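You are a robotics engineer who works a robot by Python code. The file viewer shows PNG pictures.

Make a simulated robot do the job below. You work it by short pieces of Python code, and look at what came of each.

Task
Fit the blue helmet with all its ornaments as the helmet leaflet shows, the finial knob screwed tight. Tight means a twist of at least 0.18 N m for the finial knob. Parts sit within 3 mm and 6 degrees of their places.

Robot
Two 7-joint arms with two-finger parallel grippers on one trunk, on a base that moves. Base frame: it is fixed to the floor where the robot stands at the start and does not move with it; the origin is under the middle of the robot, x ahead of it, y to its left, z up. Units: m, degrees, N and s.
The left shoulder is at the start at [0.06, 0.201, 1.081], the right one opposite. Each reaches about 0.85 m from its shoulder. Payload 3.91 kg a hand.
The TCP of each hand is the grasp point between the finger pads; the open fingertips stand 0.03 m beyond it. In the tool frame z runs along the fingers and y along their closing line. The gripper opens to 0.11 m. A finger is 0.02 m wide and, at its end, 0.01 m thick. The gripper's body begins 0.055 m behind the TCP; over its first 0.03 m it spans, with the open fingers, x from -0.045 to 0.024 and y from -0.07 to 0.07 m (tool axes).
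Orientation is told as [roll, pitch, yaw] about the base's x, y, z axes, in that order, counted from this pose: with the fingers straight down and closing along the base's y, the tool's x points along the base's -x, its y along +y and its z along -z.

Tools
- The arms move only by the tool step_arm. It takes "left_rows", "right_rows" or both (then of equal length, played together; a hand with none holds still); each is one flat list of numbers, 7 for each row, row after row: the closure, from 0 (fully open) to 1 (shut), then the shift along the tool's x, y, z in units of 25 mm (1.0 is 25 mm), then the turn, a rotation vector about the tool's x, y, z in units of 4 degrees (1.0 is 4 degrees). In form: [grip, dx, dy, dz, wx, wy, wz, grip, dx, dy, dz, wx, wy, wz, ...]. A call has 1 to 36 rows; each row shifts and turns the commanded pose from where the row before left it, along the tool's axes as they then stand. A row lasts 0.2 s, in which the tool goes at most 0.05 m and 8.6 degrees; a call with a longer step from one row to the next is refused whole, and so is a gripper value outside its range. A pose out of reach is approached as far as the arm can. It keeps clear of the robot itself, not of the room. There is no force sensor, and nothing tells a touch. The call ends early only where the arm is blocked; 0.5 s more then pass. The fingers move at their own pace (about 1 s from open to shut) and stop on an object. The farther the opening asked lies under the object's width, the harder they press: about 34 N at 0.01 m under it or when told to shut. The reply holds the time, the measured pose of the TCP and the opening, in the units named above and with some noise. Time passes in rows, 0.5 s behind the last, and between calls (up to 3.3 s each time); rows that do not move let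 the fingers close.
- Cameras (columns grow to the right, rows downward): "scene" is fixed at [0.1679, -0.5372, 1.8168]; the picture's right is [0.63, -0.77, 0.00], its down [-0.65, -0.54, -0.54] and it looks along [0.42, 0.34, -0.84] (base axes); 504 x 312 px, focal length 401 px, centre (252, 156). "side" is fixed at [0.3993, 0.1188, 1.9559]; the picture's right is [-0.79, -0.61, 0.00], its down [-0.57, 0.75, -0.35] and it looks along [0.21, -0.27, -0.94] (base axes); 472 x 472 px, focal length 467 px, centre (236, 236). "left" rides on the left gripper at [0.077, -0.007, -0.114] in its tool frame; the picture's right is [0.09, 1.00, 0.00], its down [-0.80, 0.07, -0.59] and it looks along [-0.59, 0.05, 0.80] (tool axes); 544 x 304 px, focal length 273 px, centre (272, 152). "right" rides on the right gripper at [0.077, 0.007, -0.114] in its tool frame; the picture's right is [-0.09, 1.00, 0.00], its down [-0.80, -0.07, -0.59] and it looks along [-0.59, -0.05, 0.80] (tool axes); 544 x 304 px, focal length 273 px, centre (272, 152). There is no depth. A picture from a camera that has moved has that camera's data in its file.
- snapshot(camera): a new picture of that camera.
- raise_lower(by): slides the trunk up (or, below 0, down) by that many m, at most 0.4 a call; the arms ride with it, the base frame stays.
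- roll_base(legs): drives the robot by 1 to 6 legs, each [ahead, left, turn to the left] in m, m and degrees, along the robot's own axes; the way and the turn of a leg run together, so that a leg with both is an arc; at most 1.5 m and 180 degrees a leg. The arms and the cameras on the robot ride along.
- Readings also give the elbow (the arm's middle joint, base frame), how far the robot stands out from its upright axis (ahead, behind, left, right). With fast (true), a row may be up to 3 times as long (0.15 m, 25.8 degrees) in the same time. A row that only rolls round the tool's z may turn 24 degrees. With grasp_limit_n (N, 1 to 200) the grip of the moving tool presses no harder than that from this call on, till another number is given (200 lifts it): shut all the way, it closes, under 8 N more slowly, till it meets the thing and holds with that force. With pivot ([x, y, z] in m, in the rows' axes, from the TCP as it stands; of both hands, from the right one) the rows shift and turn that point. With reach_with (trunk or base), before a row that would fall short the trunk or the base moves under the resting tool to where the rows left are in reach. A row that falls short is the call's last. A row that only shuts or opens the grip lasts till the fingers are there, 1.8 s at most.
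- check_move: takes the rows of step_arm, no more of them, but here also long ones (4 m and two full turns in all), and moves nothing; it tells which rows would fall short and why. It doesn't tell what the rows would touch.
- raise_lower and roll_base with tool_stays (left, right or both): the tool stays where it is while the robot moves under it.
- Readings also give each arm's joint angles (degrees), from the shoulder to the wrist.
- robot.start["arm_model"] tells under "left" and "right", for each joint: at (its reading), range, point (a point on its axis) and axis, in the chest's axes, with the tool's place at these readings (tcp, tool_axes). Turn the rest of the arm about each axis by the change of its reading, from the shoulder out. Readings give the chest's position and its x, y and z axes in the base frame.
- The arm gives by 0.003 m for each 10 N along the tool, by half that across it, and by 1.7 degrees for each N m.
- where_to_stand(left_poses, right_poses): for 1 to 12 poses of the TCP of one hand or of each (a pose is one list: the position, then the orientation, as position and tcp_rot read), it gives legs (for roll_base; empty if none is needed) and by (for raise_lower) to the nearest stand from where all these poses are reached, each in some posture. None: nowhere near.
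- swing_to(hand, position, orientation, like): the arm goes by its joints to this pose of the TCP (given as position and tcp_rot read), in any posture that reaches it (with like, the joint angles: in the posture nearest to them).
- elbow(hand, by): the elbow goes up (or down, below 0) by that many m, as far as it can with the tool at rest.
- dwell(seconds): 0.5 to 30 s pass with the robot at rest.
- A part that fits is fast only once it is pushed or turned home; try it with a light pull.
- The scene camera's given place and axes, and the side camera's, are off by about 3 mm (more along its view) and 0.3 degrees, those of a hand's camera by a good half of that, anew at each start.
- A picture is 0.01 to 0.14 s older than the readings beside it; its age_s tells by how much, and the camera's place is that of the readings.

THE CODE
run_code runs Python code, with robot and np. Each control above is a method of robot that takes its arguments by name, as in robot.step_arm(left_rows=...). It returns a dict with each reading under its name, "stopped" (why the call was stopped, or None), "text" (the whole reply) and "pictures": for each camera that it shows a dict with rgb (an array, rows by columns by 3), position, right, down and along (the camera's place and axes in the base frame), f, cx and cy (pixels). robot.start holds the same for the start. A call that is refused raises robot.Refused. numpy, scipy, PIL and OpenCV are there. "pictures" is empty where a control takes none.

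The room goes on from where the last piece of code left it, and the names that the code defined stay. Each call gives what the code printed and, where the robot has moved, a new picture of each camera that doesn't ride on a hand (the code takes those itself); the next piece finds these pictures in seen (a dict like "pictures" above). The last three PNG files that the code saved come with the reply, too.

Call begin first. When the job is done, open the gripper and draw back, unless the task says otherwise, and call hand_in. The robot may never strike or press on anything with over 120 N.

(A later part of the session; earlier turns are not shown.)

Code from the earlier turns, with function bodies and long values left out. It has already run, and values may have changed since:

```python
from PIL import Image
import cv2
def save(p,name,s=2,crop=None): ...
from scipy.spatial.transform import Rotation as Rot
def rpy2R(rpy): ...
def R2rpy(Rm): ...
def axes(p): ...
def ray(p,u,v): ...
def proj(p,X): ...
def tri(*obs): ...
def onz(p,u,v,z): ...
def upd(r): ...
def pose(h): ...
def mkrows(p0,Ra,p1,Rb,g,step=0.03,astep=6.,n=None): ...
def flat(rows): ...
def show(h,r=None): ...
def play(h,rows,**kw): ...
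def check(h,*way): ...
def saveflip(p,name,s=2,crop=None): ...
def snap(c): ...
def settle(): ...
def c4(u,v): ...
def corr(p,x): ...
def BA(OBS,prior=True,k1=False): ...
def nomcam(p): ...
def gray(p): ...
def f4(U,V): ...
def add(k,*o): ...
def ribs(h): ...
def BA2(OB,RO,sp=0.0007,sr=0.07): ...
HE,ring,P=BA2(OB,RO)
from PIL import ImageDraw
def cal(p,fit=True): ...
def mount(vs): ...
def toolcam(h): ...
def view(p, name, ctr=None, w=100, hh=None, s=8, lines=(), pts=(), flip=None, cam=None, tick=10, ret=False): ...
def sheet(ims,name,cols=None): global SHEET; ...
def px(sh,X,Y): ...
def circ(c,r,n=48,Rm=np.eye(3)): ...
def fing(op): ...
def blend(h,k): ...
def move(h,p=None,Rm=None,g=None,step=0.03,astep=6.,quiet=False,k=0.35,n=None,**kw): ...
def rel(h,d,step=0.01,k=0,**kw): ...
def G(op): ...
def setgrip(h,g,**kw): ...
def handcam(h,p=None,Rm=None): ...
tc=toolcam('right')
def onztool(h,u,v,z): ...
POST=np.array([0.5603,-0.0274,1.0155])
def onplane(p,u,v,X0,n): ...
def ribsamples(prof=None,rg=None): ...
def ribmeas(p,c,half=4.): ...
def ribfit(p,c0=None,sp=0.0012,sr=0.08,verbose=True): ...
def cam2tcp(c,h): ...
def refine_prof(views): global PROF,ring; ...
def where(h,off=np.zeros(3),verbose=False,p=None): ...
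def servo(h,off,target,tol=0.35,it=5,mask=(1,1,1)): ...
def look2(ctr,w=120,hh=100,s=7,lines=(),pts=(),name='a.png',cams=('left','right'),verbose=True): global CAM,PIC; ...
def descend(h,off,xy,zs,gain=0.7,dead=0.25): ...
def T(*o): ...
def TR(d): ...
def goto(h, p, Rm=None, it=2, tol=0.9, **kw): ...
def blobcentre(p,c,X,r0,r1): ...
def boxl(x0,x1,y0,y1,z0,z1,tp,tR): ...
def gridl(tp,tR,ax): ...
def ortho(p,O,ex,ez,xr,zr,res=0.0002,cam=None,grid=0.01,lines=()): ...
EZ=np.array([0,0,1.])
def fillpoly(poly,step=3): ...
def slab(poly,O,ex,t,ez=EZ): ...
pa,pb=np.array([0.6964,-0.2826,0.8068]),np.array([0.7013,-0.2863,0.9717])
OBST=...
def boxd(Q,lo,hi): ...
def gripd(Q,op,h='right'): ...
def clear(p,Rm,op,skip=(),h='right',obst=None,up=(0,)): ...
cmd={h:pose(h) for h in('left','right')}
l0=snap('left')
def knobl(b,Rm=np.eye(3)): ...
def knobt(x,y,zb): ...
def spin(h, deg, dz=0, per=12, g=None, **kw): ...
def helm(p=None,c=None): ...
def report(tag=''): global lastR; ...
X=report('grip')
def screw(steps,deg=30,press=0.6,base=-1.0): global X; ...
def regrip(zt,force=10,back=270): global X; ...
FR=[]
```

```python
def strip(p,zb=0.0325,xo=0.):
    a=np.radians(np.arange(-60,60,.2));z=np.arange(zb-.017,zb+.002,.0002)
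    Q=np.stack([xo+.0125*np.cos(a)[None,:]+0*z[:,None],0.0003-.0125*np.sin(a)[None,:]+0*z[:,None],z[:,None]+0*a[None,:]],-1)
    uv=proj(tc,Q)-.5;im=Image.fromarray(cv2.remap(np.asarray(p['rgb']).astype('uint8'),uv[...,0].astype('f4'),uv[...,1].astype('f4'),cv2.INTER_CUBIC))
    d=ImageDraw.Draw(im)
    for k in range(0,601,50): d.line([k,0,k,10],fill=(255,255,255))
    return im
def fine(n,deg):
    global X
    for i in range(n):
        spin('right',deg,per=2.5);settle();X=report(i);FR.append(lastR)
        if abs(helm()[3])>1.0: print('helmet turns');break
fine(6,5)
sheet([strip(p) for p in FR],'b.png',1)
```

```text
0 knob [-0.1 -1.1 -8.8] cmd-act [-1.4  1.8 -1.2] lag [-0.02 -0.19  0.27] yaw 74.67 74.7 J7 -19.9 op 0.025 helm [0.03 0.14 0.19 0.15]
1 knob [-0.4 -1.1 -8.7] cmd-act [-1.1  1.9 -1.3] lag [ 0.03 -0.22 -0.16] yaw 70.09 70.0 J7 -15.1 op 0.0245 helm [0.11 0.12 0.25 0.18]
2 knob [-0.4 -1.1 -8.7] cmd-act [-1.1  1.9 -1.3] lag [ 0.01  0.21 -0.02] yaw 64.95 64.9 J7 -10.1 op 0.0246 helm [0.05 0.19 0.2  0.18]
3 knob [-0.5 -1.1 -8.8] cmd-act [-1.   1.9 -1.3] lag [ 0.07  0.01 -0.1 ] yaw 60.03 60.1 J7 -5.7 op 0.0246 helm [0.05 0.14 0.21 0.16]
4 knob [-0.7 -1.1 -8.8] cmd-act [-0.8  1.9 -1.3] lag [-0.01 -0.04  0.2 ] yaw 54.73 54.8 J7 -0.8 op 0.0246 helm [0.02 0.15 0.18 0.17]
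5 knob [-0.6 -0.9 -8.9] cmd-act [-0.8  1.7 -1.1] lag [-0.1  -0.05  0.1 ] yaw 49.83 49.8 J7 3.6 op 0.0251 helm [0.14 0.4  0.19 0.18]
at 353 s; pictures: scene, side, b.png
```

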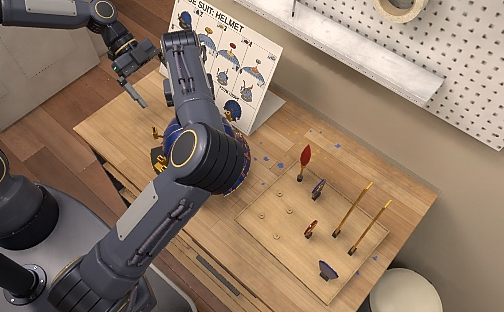

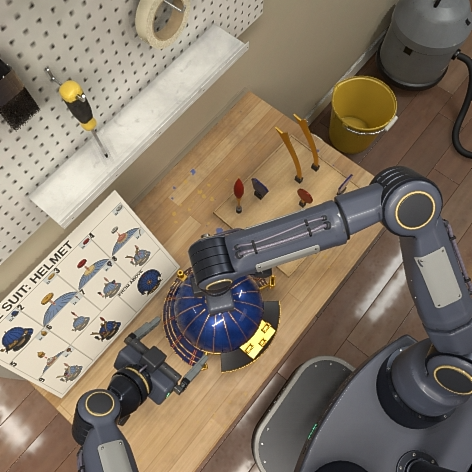

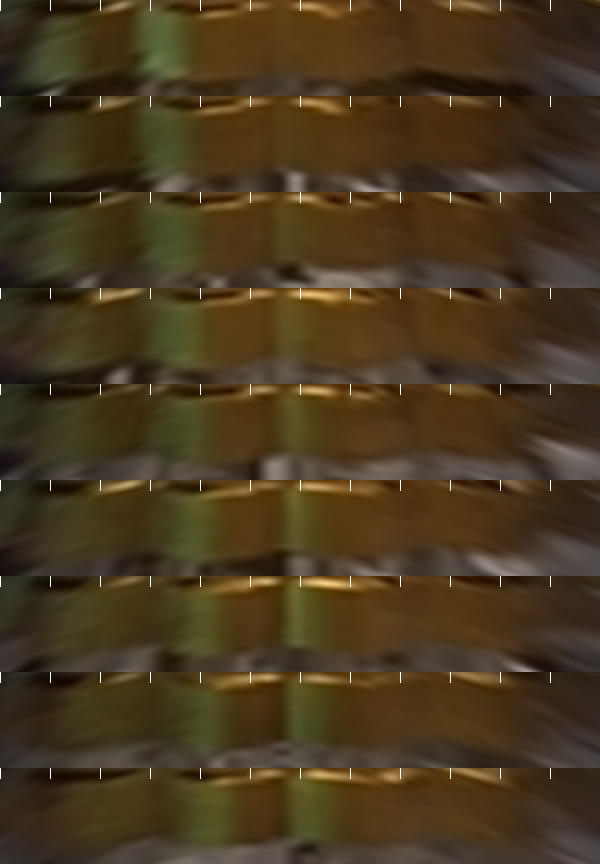

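```python
FR=FR[-1:]
fine(8,5)
sheet([strip(p) for p in FR],'b.png',1)
```

```text
0 knob [-0.8 -0.8 -8.7] cmd-act [-0.6  1.7 -1.3] lag [ 0.04 -0.34 -0.02] yaw 44.95 45.0 J7 8.0 op 0.0248 helm [0.12 0.31 0.15 0.15]
1 knob [-0.7 -0.7 -9. ] cmd-act [-0.7  1.5 -1. ] lag [-0.13 -0.25 -0.13] yaw 40.06 40.1 J7 12.8 op 0.0248 helm [0.14 0.33 0.09 0.18]
2 knob [-0.4 -0.4 -9. ] cmd-act [-1.   1.3 -1. ] lag [-0.05  0.07  0.1 ] yaw 34.83 34.8 J7 17.8 op 0.0252 helm [0.1  0.21 0.17 0.16]
3 knob [-0.4 -0.3 -9.1] cmd-act [-1.   1.1 -0.9] lag [-0.1  -0.08 -0.11] yaw 30.04 29.9 J7 22.2 op 0.0252 helm [0.01 0.13 0.19 0.18]
4 knob [-0.5 -0.3 -9. ] cmd-act [-0.9  1.2 -1. ] lag [-0.01 -0.17 -0.05] yaw 24.98 25.0 J7 26.7 op 0.0252 helm [0.05 0.14 0.24 0.15]
5 knob [-0.4 -0.1 -9. ] cmd-act [-0.9  1.  -1. ] lag [-0.11 -0.15  0.28] yaw 19.65 19.6 J7 31.5 op 0.0253 helm [-0.01  0.1   0.19  0.16]
6 knob [-0.2 -0.1 -9.2] cmd-act [-1.1  1.  -0.8] lag [ 0.05 -0.2  -0.06] yaw 14.99 15.0 J7 35.8 op 0.025 helm [0.02 0.17 0.21 0.16]
7 knob [-0.1 -0.1 -9. ] cmd-act [-1.2  1.  -1. ] lag [-0.15 -0.15  0.18] yaw 9.75 9.7 J7 41.2 op 0.0253 helm [-0.11  0.08  0.18  0.15]
at 363 s; pictures: scene, side, b.png
```

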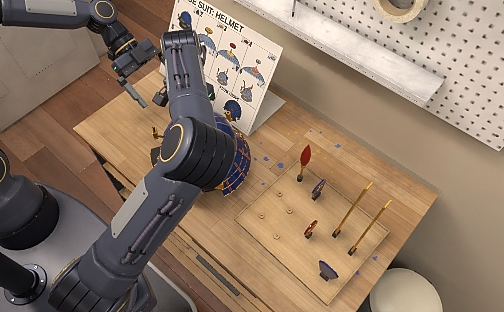

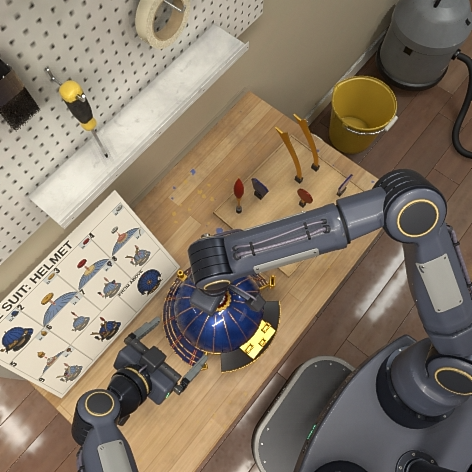

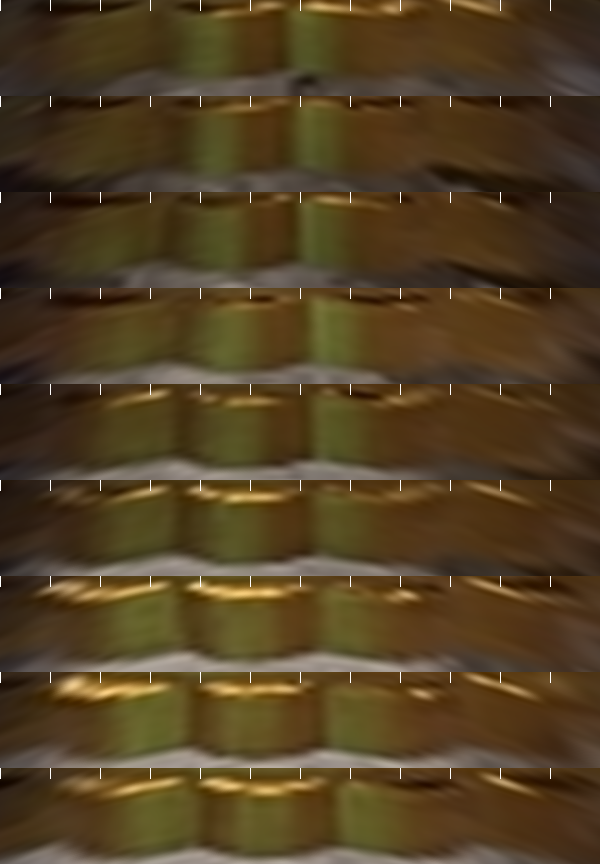

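```python
setgrip('right',G(0.036));spin('right',-10,per=10);settle();X=report('open')
setgrip('right',1,grasp_limit_n=20);settle();X=report('grip');FR=[lastR]
LAG=[]
def fine(n,deg,stop=-0.45):
    global X
    for i in range(n):
        spin('right',deg,per=2.5);settle();X=report(i);FR.append(lastR)
        LAG.append(Rot.from_matrix(cmd['right'][1]@pose('right')[1].T).as_rotvec(degrees=True)[2])
        if abs(helm()[3])>1.0: print('helmet turns');break
        if len(LAG)>2 and np.mean(LAG[-3:])<stop: print('tight');break
fine(8,5)
sheet([strip(p) for p in FR],'b.png',1)
```

```text
right opening 0.0361 [0.5578, -0.0271, 1.0376] [-0.1, 0.1, 9.7] None
open knob [-1.3 -0.7 -8.1] cmd-act [-0.1  1.5 -2. ] lag [-0.21 -0.12  0.06] yaw 19.87 20.0 J7 31.7 op 0.0361 helm [0.02 0.3  0.29 0.19]
right opening 0.0245 [0.5582, -0.0271, 1.0379] [-0.1, 0.0, 19.9] None
grip knob [-1.  -0.4 -8.9] cmd-act [-0.3  1.3 -1.2] lag [ 0.13 -0.12  0.07] yaw 19.86 19.9 J7 31.8 op 0.0245 helm [0.   0.15 0.23 0.16]
0 knob [-1.  -0.3 -8.8] cmd-act [-0.3  1.2 -1.2] lag [-0.1   0.06  0.18] yaw 14.75 14.8 J7 36.5 op 0.0245 helm [0.01 0.13 0.21 0.15]
1 knob [-1.  -0.3 -9. ] cmd-act [-0.3  1.2 -1. ] lag [ 0.01  0.04 -0.17] yaw 10.1 10.1 J7 40.7 op 0.0245 helm [0.02 0.18 0.26 0.16]
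2 knob [-1.2 -0.2 -8.7] cmd-act [-0.1  1.1 -1.3] lag [-0.04  0.05  0.13] yaw 4.8 4.9 J7 45.6 op 0.0245 helm [0.05 0.14 0.24 0.15]
3 knob [-1.1 -0.  -8.9] cmd-act [-0.1  1.  -1.1] lag [ 0.2   0.   -0.08] yaw 0.01 0.0 J7 49.9 op 0.0245 helm [0.03 0.04 0.22 0.12]
4 knob [-1.2  0.1 -8.8] cmd-act [-0.   0.9 -1.2] lag [ 0.14  0.06 -0.13] yaw -4.94 -5.1 J7 55.0 op 0.0245 helm [ 0.1  -0.18  0.18  0.13]
5 knob [-1.1  0.2 -8.9] cmd-act [-0.1  0.7 -1.1] lag [-0.04  0.17 -0.18] yaw -9.89 -9.9 J7 59.6 op 0.0245 helm [0.24 0.21 0.18 0.19]
6 knob [-1.2  0.3 -8.9] cmd-act [ 0.   0.7 -1.1] lag [-0.12 -0.03 -0.26] yaw -14.81 -14.8 J7 63.9 op 0.0245 helm [ 0.1  -0.03  0.14  0.13]
7 knob [-1.1  0.4 -9. ] cmd-act [ 0.   0.5 -1.1] lag [-0.2  -0.23  0.07] yaw -20.14 -20.1 J7 68.7 op 0.0246 helm [ 0.12 -0.01  0.15  0.15]
at 377 s; pictures: scene, side, b.png
```

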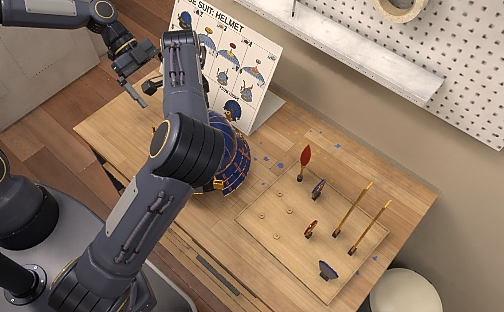

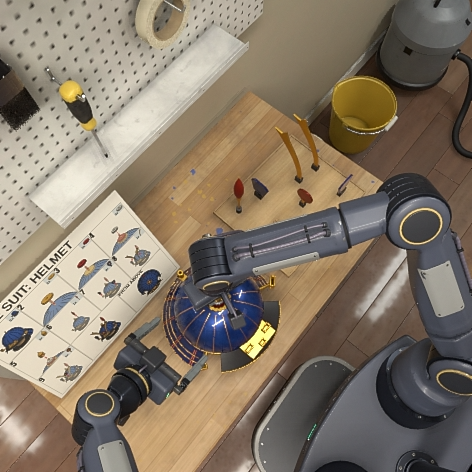

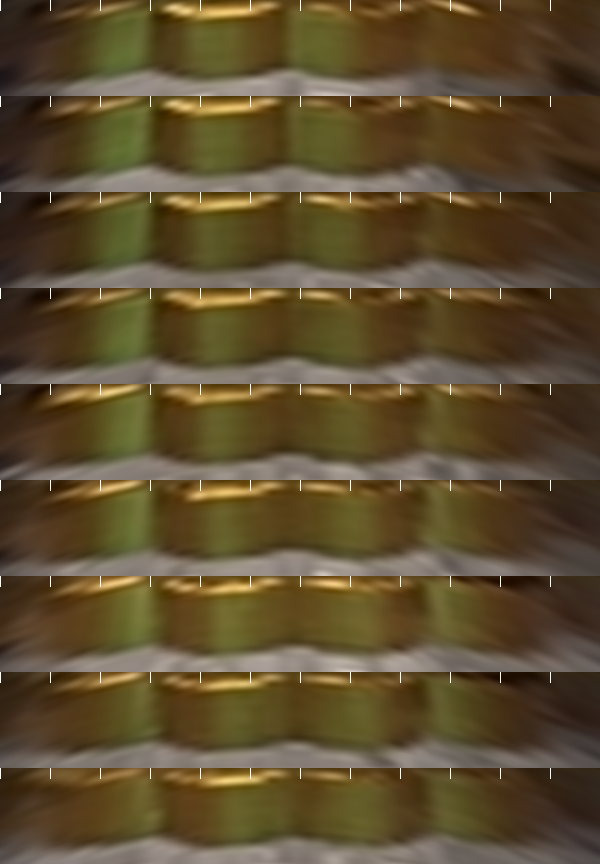

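```python
FR=FR[-1:]
fine(8,5,stop=-0.36)
print(np.round(LAG,2))
sheet([strip(p) for p in FR],'b.png',1)
```

```text
0 knob [-1.1  0.4 -9. ] cmd-act [-0.   0.4 -1. ] lag [-0.16 -0.01 -0.13] yaw -24.94 -25.0 J7 73.1 op 0.0246 helm [ 0.06 -0.1   0.16  0.13]
1 knob [-1.   0.5 -9. ] cmd-act [-0.1  0.4 -1. ] lag [-0.15 -0.08 -0.23] yaw -29.84 -29.9 J7 77.6 op 0.0246 helm [ 0.09 -0.13  0.14  0.14]
2 knob [-0.7  0.5 -9.2] cmd-act [-0.3  0.4 -0.8] lag [-0.1   0.05 -0.15] yaw -34.92 -34.9 J7 82.2 op 0.0249 helm [-0.12 -0.21  0.25  0.11]
3 knob [-0.7  0.6 -9.1] cmd-act [-0.3  0.3 -0.9] lag [-0.2  -0.15 -0.38] yaw -39.69 -39.7 J7 86.4 op 0.0247 helm [-0.01 -0.24  0.27  0.11]
4 knob [-0.   0.  -9.3] cmd-act [-1.   0.8 -0.7] lag [ 0.03  0.08 -0.28] yaw -44.79 -44.7 J7 91.1 op 0.0249 helm [-0.03 -0.23  0.24  0.11]
5 knob [-0.5  0.6 -9.1] cmd-act [-0.5  0.2 -0.9] lag [-0.29  0.13 -0.1 ] yaw -49.97 -49.9 J7 96.5 op 0.0252 helm [-0.08 -0.44  0.3   0.13]
6 knob [-0.4  0.7 -9.2] cmd-act [-0.6  0.1 -0.8] lag [-0.49  0.15 -0.24] yaw -54.83 -54.8 J7 100.9 op 0.0251 helm [-0.04 -0.26  0.25  0.11]
7 knob [-0.1  0.3 -9.3] cmd-act [-0.8  0.5 -0.7] lag [-0.18  0.17  0.07] yaw -60.14 -60.0 J7 105.7 op 0.0251 helm [-0.13 -0.15  0.27  0.14]
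[ 0.13 -0.17  0.03 -0.07  0.03 -0.17 -0.27  0.03 -0.07 -0.17 -0.17 -0.37 -0.37 -0.17 -0.27 -0.07]
at 386 s; pictures: scene, side, b.png
```

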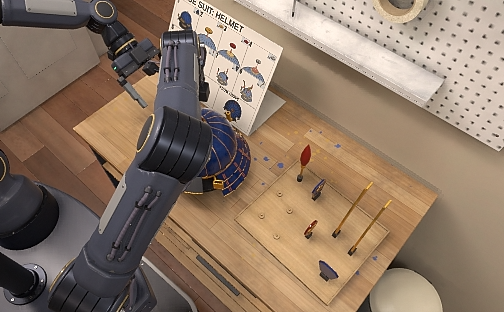

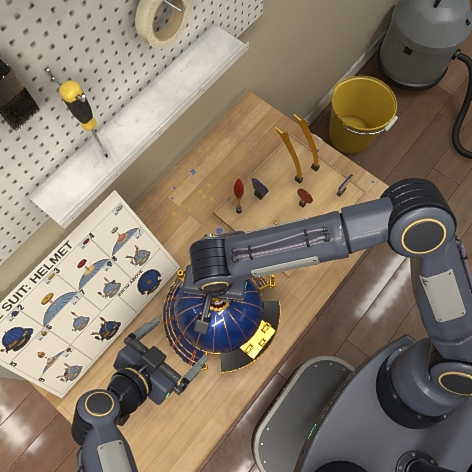

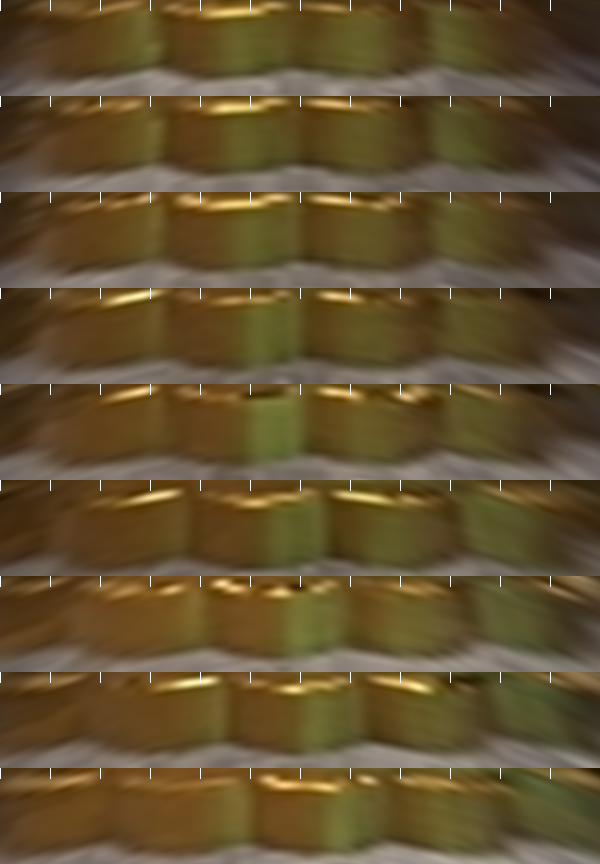

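```python
setgrip('right',G(0.036));spin('right',-110,per=15);settle();X=report('open')
e=(POST+[0,0,-.009]-X)*1e3;rel('right',e*.7,quiet=True)
free=[]
for i in range(6):
    spin('right',5,per=2.5);settle();free.append(Rot.from_matrix(cmd['right'][1]@pose('right')[1].T).as_rotvec(degrees=True)[2])
print('free lag',np.round(free,2),np.mean(free));X=report('open')
setgrip('right',1,grasp_limit_n=24);settle();X=report('grip');FR=[lastR];LAG=[]
fine(7,4,stop=-0.45);print(np.round(LAG,2),np.mean(LAG[1:]))
sheet([strip(p) for p in FR],'b.png',1)
```

```text
right opening 0.0361 [0.559, -0.0277, 1.0375] [0.1, 0.0, -60.3] None
open knob [ 0.2  0.4 -9.1] cmd-act [-1.7  0.4 -0.9] lag [-0.23  0.07  0.14] yaw 49.79 49.8 J7 4.1 op 0.0361 helm [-0.01  0.16  0.24  0.16]
free lag [-0.07  0.03  0.13  0.03  0.03  0.13] 0.046557072721386934
open knob [-1.  -0.8 -9.7] cmd-act [-0.5  1.4 -0.2] lag [-0.25  0.19  0.11] yaw 19.82 19.8 J7 31.9 op 0.0361 helm [-0.01  0.23  0.23  0.19]
right opening 0.0246 [0.558, -0.0279, 1.0377] [0.3, -0.2, 20.0] None
grip knob [-1.  -0.4 -9.3] cmd-act [-0.5  1.  -0.6] lag [-0.39 -0.16 -0.06] yaw 19.99 20.0 J7 31.7 op 0.0243 helm [-0.01 -0.23  0.27  0.12]
0 knob [-1.4 -0.4 -9.6] cmd-act [-0.1  1.  -0.3] lag [-0.23  0.03 -0.18] yaw 16.11 16.1 J7 35.2 op 0.0242 helm [ 0.1  -0.1   0.18  0.11]
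1 knob [-1.4 -0.4 -9.8] cmd-act [-0.1  1.  -0.1] lag [-0.1  -0.07 -0.09] yaw 12.02 11.9 J7 39.0 op 0.0246 helm [ 0.08 -0.03  0.18  0.15]
2 knob [ -1.3  -0.2 -10. ] cmd-act [-0.1  0.9  0. ] lag [-0.18  0.08 -0.18] yaw 8.11 8.2 J7 42.7 op 0.0244 helm [-0.01 -0.03  0.27  0.14]
3 knob [-1.3 -0.1 -9.8] cmd-act [-0.1  0.7 -0.2] lag [-0.14 -0.25 -0.34] yaw 4.27 4.3 J7 46.0 op 0.0242 helm [0.05 0.16 0.24 0.16]
4 knob [ -0.9  -0.  -10.1] cmd-act [-0.5  0.7  0.1] lag [-0.09  0.08 -0.01] yaw -0.06 0.1 J7 50.1 op 0.0246 helm [0.1  0.12 0.2  0.16]
5 knob [-0.5  0.  -9.9] cmd-act [-0.9  0.6 -0. ] lag [-0.09 -0.14 -0.39] yaw -3.68 -3.7 J7 53.2 op 0.0245 helm [ 0.08 -0.2   0.16  0.12]
6 knob [-0.1  0.  -9.6] cmd-act [-1.2  0.6 -0.3] lag [-0.18  0.01 -0.06] yaw -8.01 -8.0 J7 57.2 op 0.0249 helm [0.01 0.07 0.16 0.13]
[-0.17  0.03 -0.27 -0.37 -0.17 -0.37 -0.07] -0.2033950598434513
at 408 s; pictures: scene, side, b.png
```

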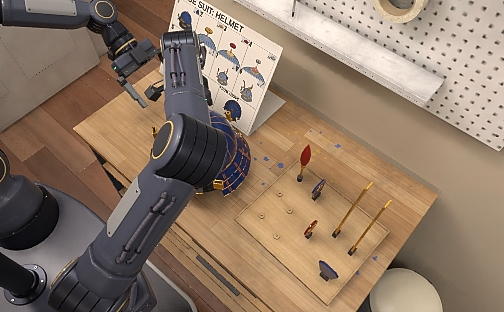

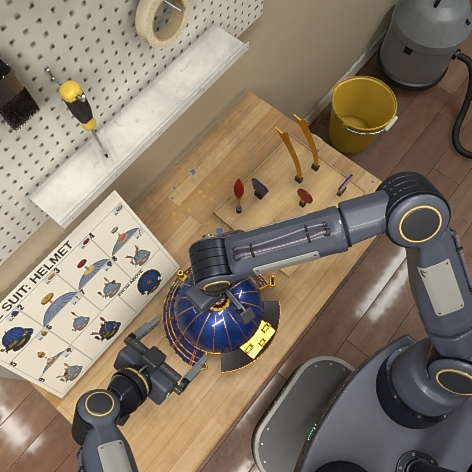

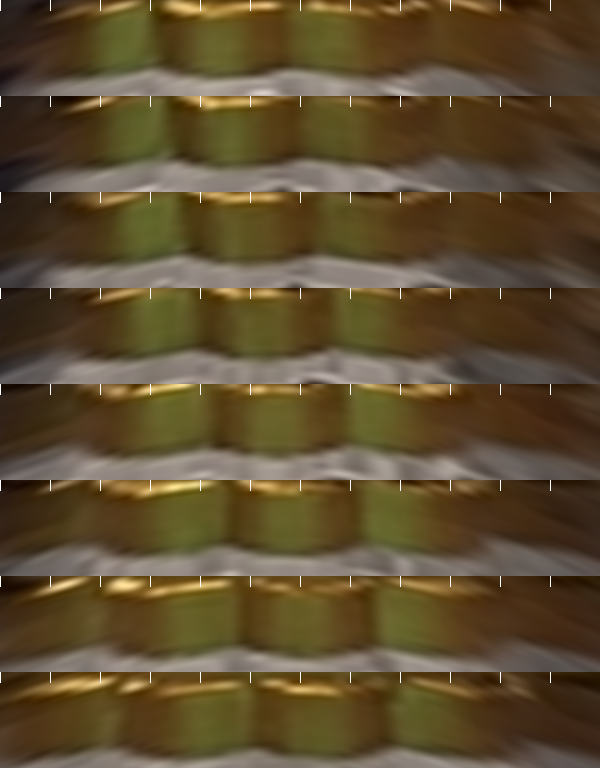

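```python
setgrip('right',G(0.036));spin('right',-8,per=8);settle();X=report('open')
e=(POST+[0,0,-.005]-X)*1e3;rel('right',e*.8,quiet=True);settle();X=report('open')
setgrip('right',1,grasp_limit_n=24);settle();X=report('grip');X0=X.copy()
tot=0
for i in range(5):
    rel('right',[0,0,-1.5],quiet=True);tot+=1.5;X=report(f'push {tot}')
    if X[2]<X0[2]-0.003: break
robot.dwell(seconds=2);X=report('held')
rel('right',[0,0,tot-(X0[2]-X[2])*1e3],quiet=True);settle();X=report('relaxed')
```

```text
right opening 0.0359 [0.5599, -0.0274, 1.0381] [0.0, -0.1, -8.0] None
open knob [ 0.4 -0.6 -9.4] cmd-act [-1.8  1.3 -0.6] lag [-0.09  0.07  0.08] yaw -0.15 -0.2 J7 50.4 op 0.0359 helm [0.02 0.21 0.26 0.15]
open knob [-0.5 -0.5 -6.7] cmd-act [-1.2  1.7  0.3] lag [-0.13  0.08  0.08] yaw -0.15 -0.2 J7 50.4 op 0.0359 helm [-0.03  0.17  0.25  0.13]
right opening 0.0244 [0.56, -0.0267, 1.0414] [0.0, 0.1, -0.2] None
grip knob [ 0.1 -0.  -6.2] cmd-act [-1.8  1.2 -0.3] lag [-0.17 -0.19  0.05] yaw -0.12 -0.2 J7 50.2 op 0.0244 helm [-0.09 -0.14  0.28  0.13]
push 1.5 knob [ 0.2 -0.  -6.2] cmd-act [-1.9  1.2 -1.7] lag [-0.19 -0.17  0.06] yaw -0.13 -0.2 J7 50.2 op 0.0244 helm [-0.09 -0.17  0.26  0.12]
push 3.0 knob [ 0.2 -0.  -6.3] cmd-act [-1.9  1.2 -3.2] lag [-0.22 -0.16  0.06] yaw -0.13 -0.2 J7 50.2 op 0.0244 helm [ 0.01 -0.05  0.26  0.13]
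push 4.5 knob [ 0.1 -0.  -6.1] cmd-act [-1.8  1.1 -4.8] lag [-0.24 -0.12  0.07] yaw -0.14 -0.2 J7 50.2 op 0.0244 helm [ 0.09 -0.07  0.25  0.14]
push 6.0 knob [ 0.2 -0.  -6.3] cmd-act [-1.9  1.1 -6.2] lag [-0.24  0.01  0.08] yaw -0.15 -0.2 J7 50.2 op 0.0244 helm [0.15 0.06 0.24 0.11]
!!! off target [ 1.6346 -0.1468  8.8431] None
push 7.5 knob [ 0.1 -0.  -6.2] cmd-act [-0.   1.1  1.1] lag [-0.11 -0.21 -0.03] yaw -0.17 -0.2 J7 50.2 op 0.0244 helm [0.25 0.08 0.24 0.1 ]
held knob [ 0.2  0.  -6.4] cmd-act [-0.1  1.   1.3] lag [-0.15 -0.11 -0.13] yaw -0.07 -0.2 J7 50.2 op 0.0244 helm [0.24 0.15 0.12 0.14]
relaxed knob [ 0.2 -0.  -6.4] cmd-act [-0.1  1.1  8.6] lag [-0.17 -0.22 -0.12] yaw -0.09 -0.1 J7 50.2 op 0.0244 helm [-0.4  -0.13 -0.02  0.11]
at 418 s; pictures: scene, side
```

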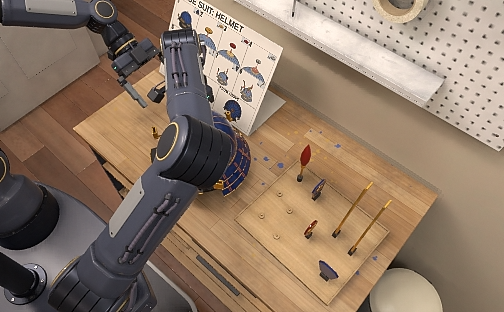

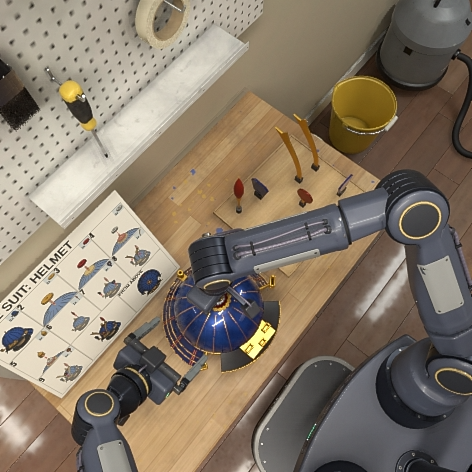

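```python
setgrip('right',G(0.036));settle();cmd['right']=(pose('right')[0],cmd['right'][1]);X=report('open')
spin('right',-50,per=10);settle();X=report('open')
for i in range(2):
    e=(POST+[0,0,-.009]-X)*1e3;rel('right',e*.8,quiet=True);settle();X=report('open')
setgrip('right',1,grasp_limit_n=200);settle();X=report('grip');FR=[lastR];LAG=[]
fine(8,5,stop=-0.9);print(np.round(LAG,2),np.mean(LAG[1:]))
sheet([strip(p) for p in FR],'b.png',1)
```

```text
right opening 0.0353 [0.5571, -0.0287, 1.0417] [0.2, -0.2, -0.1] None
open knob [-1.3 -0.8 -5.5] cmd-act [-1.3 -0.   0.8] lag [-0.1  -0.27 -0.07] yaw -0.13 -0.1 J7 50.2 op 0.0353 helm [-0.04  0.15  0.17  0.14]
open knob [ 0.2 -0.5 -5.9] cmd-act [-3.  -0.4  1.2] lag [ 0.15 -0.29 -0.02] yaw 49.82 49.8 J7 3.6 op 0.0353 helm [0.01 0.22 0.23 0.16]
open knob [ 0.1  0.1 -8.3] cmd-act [-3.1 -0.6  1.1] lag [ 0.13 -0.29  0.02] yaw 49.78 49.8 J7 3.8 op 0.0353 helm [-0.01  0.21  0.24  0.15]
open knob [-0.9  0.1 -8.9] cmd-act [-2.2 -0.7  1.1] lag [ 0.16 -0.32  0.02] yaw 49.78 49.8 J7 3.9 op 0.0353 helm [-0.02  0.2   0.24  0.16]
right opening 0.0244 [0.5594, -0.028, 1.0371] [-0.2, 0.1, 49.7] None
grip knob [-0.2 -0.4 -9.5] cmd-act [-2.9 -0.2  1.8] lag [ 0.25 -0.38  0.04] yaw 49.76 49.7 J7 3.9 op 0.0244 helm [-0.09  0.2   0.27  0.17]
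0 knob [-0.3 -0.3 -9.5] cmd-act [-2.8 -0.3  1.8] lag [ 0.23 -0.28 -0.39] yaw 45.19 45.2 J7 8.1 op 0.0244 helm [-0.15  0.18  0.29  0.18]
1 knob [-0.3 -0.3 -9.7] cmd-act [-2.8 -0.3  1.9] lag [ 0.06 -0.28 -0.43] yaw 40.23 40.1 J7 12.6 op 0.0244 helm [-0.17  0.02  0.32  0.13]
2 knob [-0.3 -0.3 -9.7] cmd-act [-2.7 -0.2  2. ] lag [ 0.16 -0.23 -0.28] yaw 35.09 35.0 J7 17.8 op 0.0244 helm [-0.05  0.37  0.29  0.17]
3 knob [-0.4 -0.3 -9.8] cmd-act [-2.6 -0.2  2. ] lag [ 0.29 -0.39 -0.56] yaw 30.36 30.3 J7 22.2 op 0.0242 helm [-0.1   0.31  0.26  0.15]
4 knob [-0.4 -0.3 -9.6] cmd-act [-2.6 -0.2  1.8] lag [ 0.32 -0.22 -0.43] yaw 25.23 25.2 J7 26.9 op 0.0243 helm [-0.06  0.32  0.26  0.16]
5 knob [-0.3 -0.2 -9.8] cmd-act [-2.6 -0.3  2. ] lag [ 0.41 -0.47 -0.03] yaw 19.83 19.8 J7 31.7 op 0.0243 helm [-0.03  0.13  0.22  0.15]
6 knob [-0.2 -0.1 -9.7] cmd-act [-2.8 -0.3  1.9] lag [ 0.13 -0.26 -0.29] yaw 15.09 15.1 J7 36.0 op 0.0243 helm [-0.07  0.1   0.25  0.13]
7 knob [-0.4 -0.2 -9.8] cmd-act [-2.5 -0.3  2. ] lag [ 0.26 -0.39 -0.51] yaw 10.32 10.3 J7 40.3 op 0.0246 helm [-0.14 -0.17  0.26  0.15]
[-0.4 -0.3 -0.2 -0.5 -0.4  0.  -0.3 -0.5] -0.3134733706726171
at 436 s; pictures: scene, side, b.png
```

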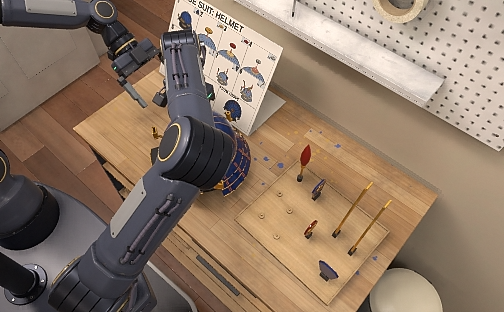

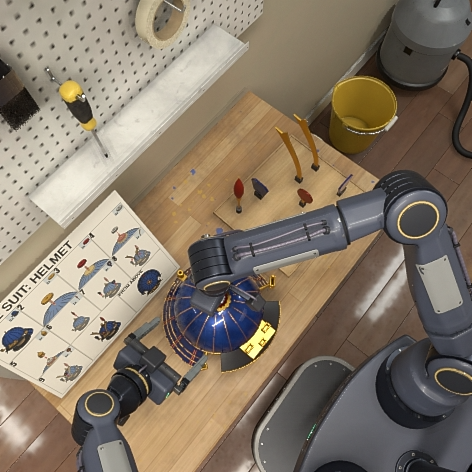

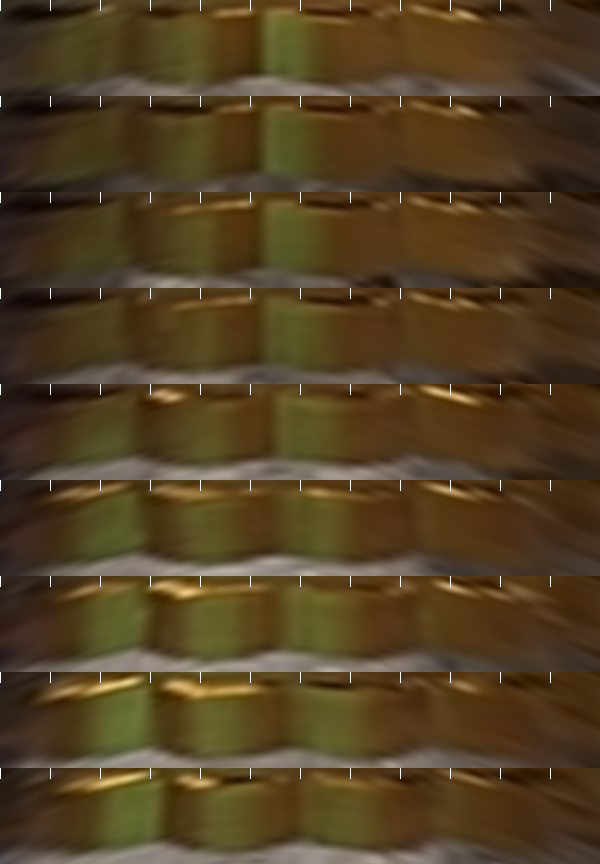

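```python
FR=FR[-1:];LAG=[]
fine(6,5,stop=-0.7);print(np.round(LAG,2),np.mean(LAG))
sheet([strip(p) for p in FR],'b.png',1)
```

```text
0 knob [-0.6 -0.1 -9.4] cmd-act [-2.3 -0.4  1.6] lag [ 0.17 -0.27 -0.4 ] yaw 5.2 5.1 J7 45.7 op 0.0246 helm [-0.09 -0.19  0.38  0.12]
1 knob [-0.4 -0.  -9.2] cmd-act [-2.4 -0.5  1.4] lag [-0.17 -0.24 -0.35] yaw 0.15 0.1 J7 50.2 op 0.0247 helm [-0.01  0.23  0.27  0.12]
2 knob [-0.1  0.  -9.5] cmd-act [-2.8 -0.5  1.7] lag [-0.13 -0.22 -0.28] yaw -4.92 -4.8 J7 54.8 op 0.0248 helm [-0.21 -0.21  0.31  0.09]
3 knob [-0.7  0.1 -9.3] cmd-act [-2.1 -0.6  1.5] lag [-0.05 -0.4  -0.25] yaw -9.95 -10.0 J7 59.3 op 0.0248 helm [-0.06  0.13  0.28  0.11]
4 knob [-0.2 -0.  -9.3] cmd-act [-2.6 -0.5  1.6] lag [ 0.15 -0.53 -0.25] yaw -14.95 -15.0 J7 63.9 op 0.0247 helm [-0.07  0.06  0.25  0.11]
5 knob [-0.4  0.1 -9.1] cmd-act [-2.4 -0.6  1.3] lag [ 0.04 -0.22 -0.35] yaw -19.85 -19.9 J7 68.5 op 0.0247 helm [-0.23 -0.02  0.32  0.09]
[-0.3 -0.3 -0.4 -0.2 -0.2 -0.3] -0.28329348965776874
at 443 s; pictures: scene, side, b.png
```

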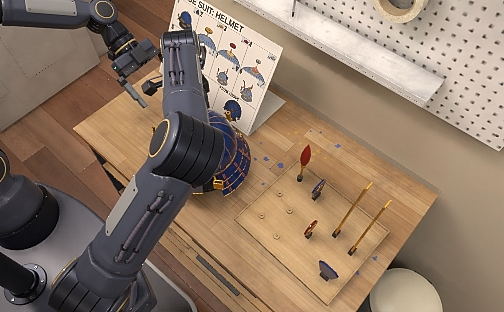

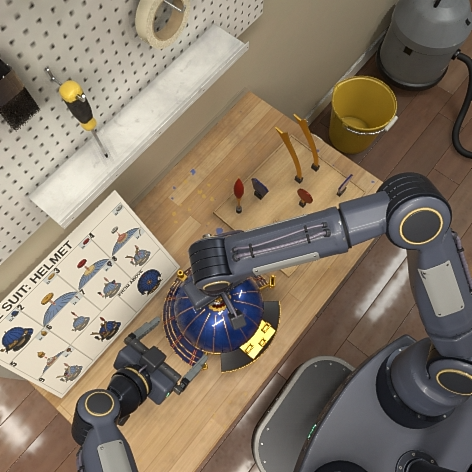

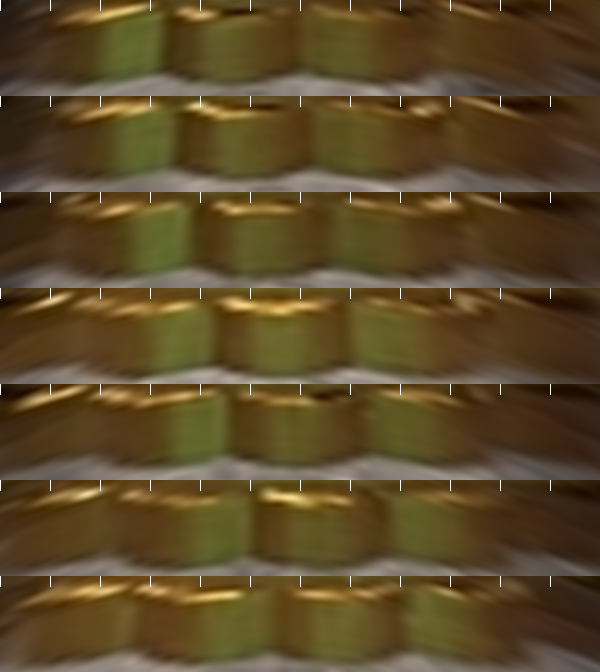

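```python
setgrip('right',G(0.045));settle();cmd['right']=(pose('right')[0],cmd['right'][1])
rel('right',[0,0,55],step=0.012,k=.3);settle()
sh=look2(POST+[0,0,.0],100,90,8,knobl(POST+[0,0,-.0113]))
OBST['knob']=np.concatenate([circ(POST+[0,0,z],r,12) for z,r in[(-.03,.028),(-.02,.022),(-.01,.013),(0.005,.013),(.015,.008),(.027,.002)]])
PS=P['plumesock'].copy()
move('right',[0.64,-0.04,1.09],[0,0,0]);settle();PV=[snap('right')]
move('right',[0.675,-0.075,1.07],[0,0,60]);move('right',[0.68,-0.075,0.99],[0,0,80]);settle();PV.append(snap('right'))
move('left',[0.62,0.12,1.04],[0,-40,-90]);move('left',[0.67,0.08,0.99],[0,-30,-90]);settle();PV.append(snap('left'))
PC=[ribfit(p) for p in PV]
sh=sheet([view(p,None,PS,50,60,10,lines=[circ(PS,.0065),circ(PS,.003),[PS,PS-[0,0,.03]]],cam=c) for p,c in zip(PV,PC)],'b.png')
```

```text
right opening 0.0448 [0.558, -0.0275, 1.0387] [-0.1, -0.2, -20.4] None
right [0.5588, -0.029, 1.0937] [0.0, -0.2, -20.4] err [ 0.7 -1.7  0. ] [-0.2  0.1 -0.2] op 0.0448 J [-9.4, 41.7, 33.3, 74.7, -37.4, 84.4, 67.1] t 447.0
left ribs 83 rms 0.12 shift mm [-0.2 -0.6 -0.1] rot [ 0.02 -0.02 -0.  ]
right ribs 113 rms 0.07 shift mm [ 0.2  0.7 -1. ] rot [ 0.04 -0.    0.01]
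right [0.6397, -0.0396, 1.089] [0.0, 0.4, 0.2] err [-0.3  0.4 -1. ] [-0.   0.4  0.2] op 0.0448 J [-9.8, 53.7, 33.1, 52.3, -42.4, 92.3, 36.7] t 448.7
right [0.6744, -0.0747, 1.0697] [0.1, 0.2, 59.8] err [-0.6  0.3 -0.3] [-0.1  0.2 -0.2] op 0.0448 J [-4.4, 58.9, 39.7, 46.0, -50.5, 94.2, -27.6] t 451.6
right [0.678, -0.073, 0.9883] [0.0, 0.0, 79.9] err [-2.   2.  -1.7] [ 0.   0.  -0.1] op 0.0448 J [0.8, 63.9, 41.4, 53.4, -55.1, 85.0, -44.1] t 452.7
left [0.6193, 0.1174, 1.0394] [0.2, -40.0, -90.1] err [-0.7 -2.6 -0.6] [-0.  -0.2  0. ] op 0.1103 J [16.3, 41.5, 26.0, 76.8, 3.4, 63.1, -87.9] t 454.9
left [0.668, 0.08, 0.99] [-0.1, -29.8, -90.3] err [-2.  0.  0.] [ 0.2  0.1 -0.3] op 0.1103 J [4.6, 52.9, 19.0, 64.0, -6.0, 63.5, -80.6] t 456.0
right ribs 48 rms 0.05 shift mm [ 0.1  0.2 -0. ] rot [ 0.   -0.01  0.01]
right ribs 31 rms 0.13 shift mm [ 0.4 -0.3 -1.6] rot [ 0.02  0.   -0.01]
left ribs 81 rms 0.25 shift mm [ 1.5 -0.2  0.6] rot [ 0.02  0.01 -0.03]
at 456 s; pictures: scene, side, a.png, b.png
```

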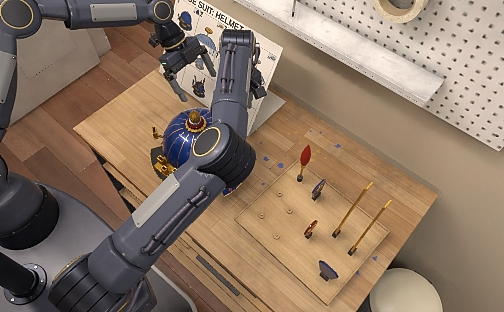

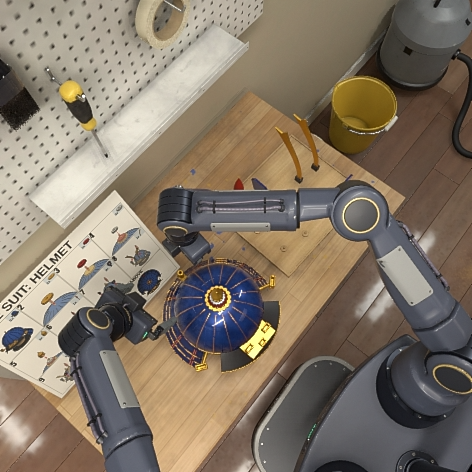

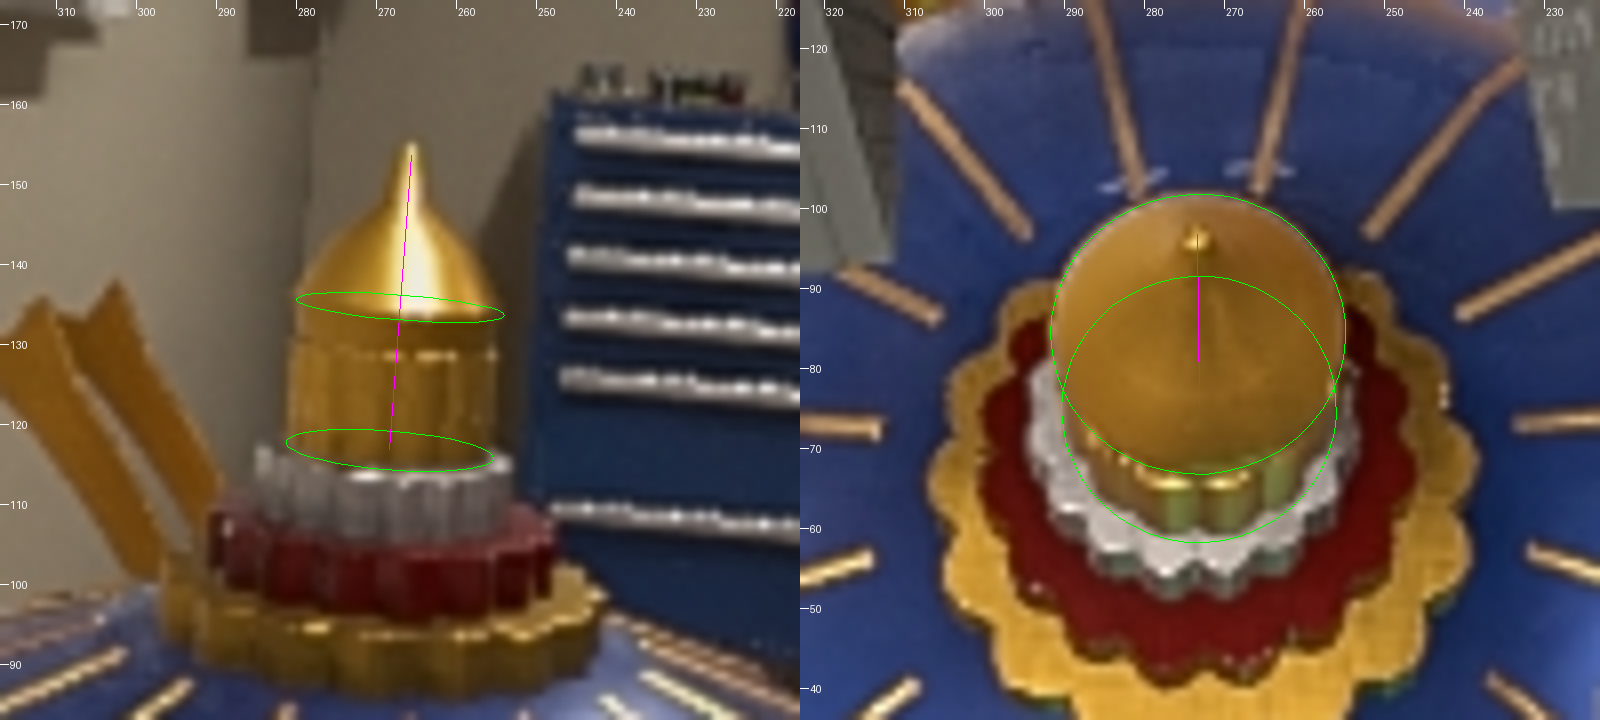

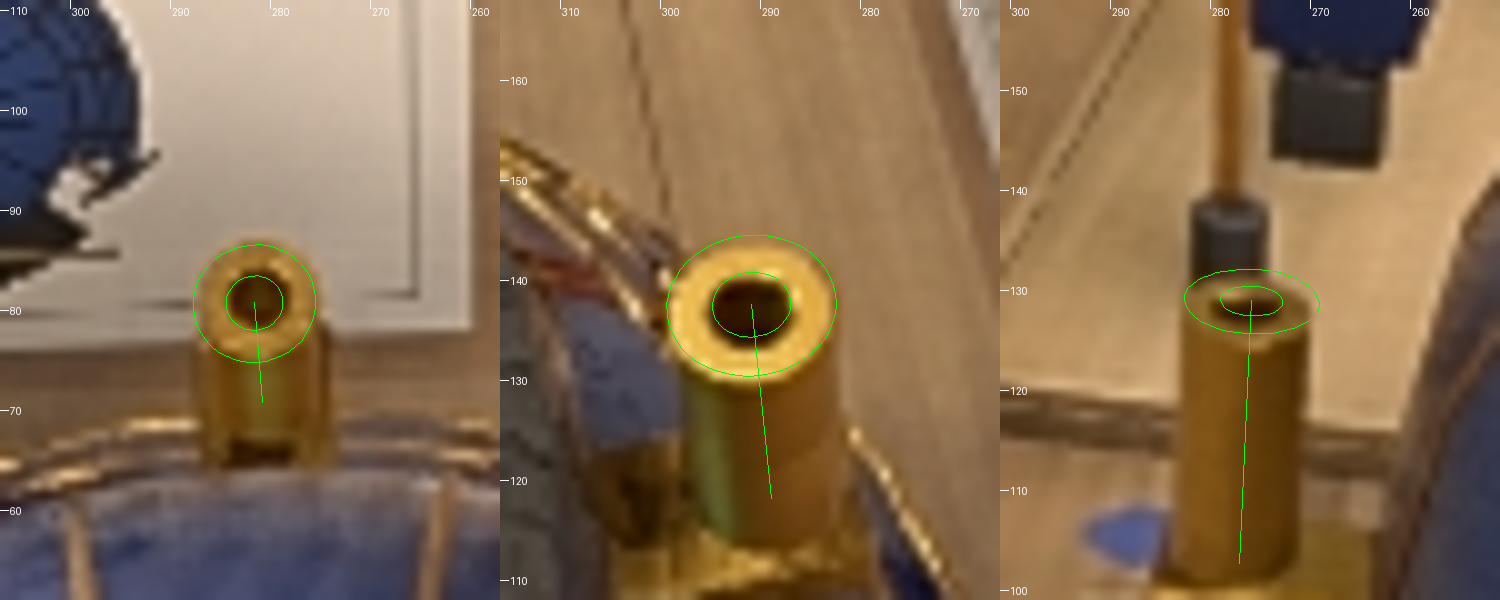

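```python
def TS(sh,*o):
    # o: (camera, X, Y) in sheet pixels
    X,e=tri(*[(c,*px(sh,u,v)) for c,u,v in o]);print(X,np.array(e).ravel());return X
PS=TS(sh,(PC[0],257,298),(PC[1],754,313),(PC[2],1245,312))
move('right',[0.66,-0.13,1.07],[0,0,60]);move('right',[0.60,-0.27,1.03],[0,-10,0]);move('right',[0.62,-0.285,0.915],[0,-32,0]);settle()
q1=snap('right');q2=snap('left')
move('right',[0.62,-0.285,0.94],[0,-50,0]);settle();q3=snap('right')
B=np.r_[pa[:2],0.7886]
sheet([ortho(q1,B,[0,-1,0],EZ,(-.03,.03),(-.01,.2),.00022),ortho(q3,B,[0,-1,0],EZ,(-.03,.03),(-.01,.2),.00022),ortho(q2,B,[-1,0,0],EZ,(-.03,.03),(-.01,.2),.00022,cam=PC[2]),ortho(l0,B,[-1,0,0],EZ,(-.03,.03),(-.01,.2),.00022)],'a.png')
```

```text
[ 0.6762 -0.0322  0.923 ] [ 0.1 -0.4 -0.6  0.1 -0.1  0.2]
right [0.6606, -0.1297, 1.0693] [0.0, -0.2, 60.1] err [ 0.6  0.3 -0.7] [ 0.2 -0.1  0.1] op 0.0448 J [3.9, 53.0, 41.8, 55.4, -49.9, 91.3, -29.4] t 457.7
right [0.601, -0.2696, 1.0309] [-0.1, -10.0, 0.2] err [1.  0.4 0.9] [-0.1 -0.   0.2] op 0.0448 J [25.1, 31.9, 34.9, 86.6, -43.3, 63.7, 21.1] t 461.0
right [0.6191, -0.2846, 0.9155] [0.1, -32.2, -0.1] err [-0.9  0.4  0.5] [ 0.1 -0.2 -0. ] op 0.0448 J [22.4, 35.7, 15.2, 105.1, -81.7, 18.3, 56.3] t 462.3
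right [0.6196, -0.286, 0.9402] [-0.3, -50.1, 0.0] err [-0.4 -1.   0.2] [-0.2 -0.1 -0.2] op 0.0448 J [39.9, 37.6, 34.0, 114.9, -145.4, 27.4, 109.1] t 463.9
at 464 s; pictures: scene, side, a.png
```

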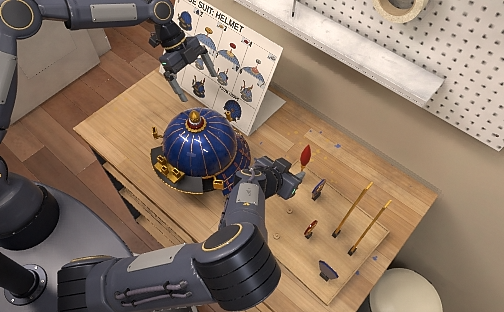

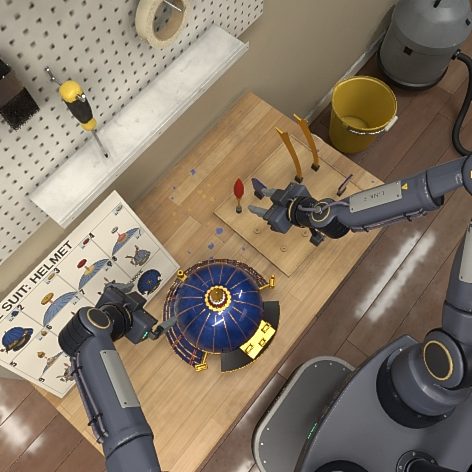

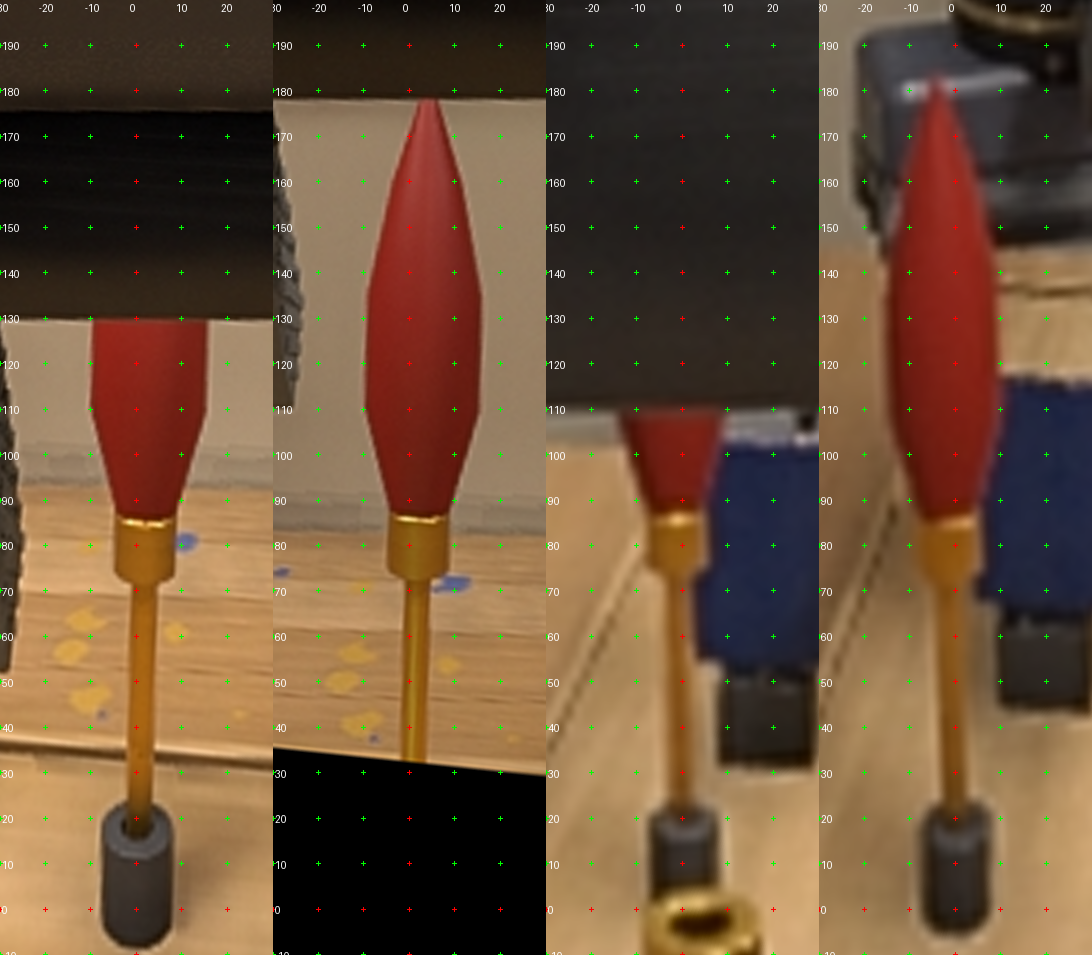

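```python
move('right',[0.61,-0.285,1.03],[0,-15,0]);move('right',[0.6964,-0.2829,1.03],[0,0,37],g=G(0.046))
goto('right',[0.6964,-0.2829,0.96],[0,0,37],step=0.012);settle()
a=snap('right');hc=handcam('right',np.array([0.6964,-0.2829,0.96]),rpy2R([0,0,37]))
Bt=np.array([0.6964,-0.2829,0.8075]);bc=np.array([0.6989,-0.2859,0.9136])
sh=sheet([view(a,None,(272,95),120,170,5,lines=[circ(Bt,.0078),circ(bc+[0,0,.01],.0127),[Bt,pb]],cam=hc)],'a.png')
```

```text
right [0.6099, -0.283, 1.0306] [0.0, -14.9, 0.1] err [-0.1  2.   0.6] [-0.   0.1  0.1] op 0.0448 J [22.0, 29.1, 26.7, 88.5, -40.0, 55.4, 17.6] t 466.5
right [0.6975, -0.2836, 1.0291] [0.0, 0.0, 37.1] err [ 1.1 -0.7 -0.9] [0.  0.  0.1] op 0.0457 J [13.0, 53.9, 29.0, 44.9, -43.1, 87.9, -29.1] t 468.7
right [0.6982, -0.2839, 0.9603] [0.0, 0.0, 37.1] err [ 1.8 -1.   0.3] [0.  0.  0.1] op 0.0457 J [16.5, 57.5, 29.1, 51.0, -45.3, 79.3, -26.5] t 470.4
   -> [0.6963, -0.2822, 0.961] [0.0, 0.0, 37.1]
at 472 s; pictures: scene, side, a.png
```

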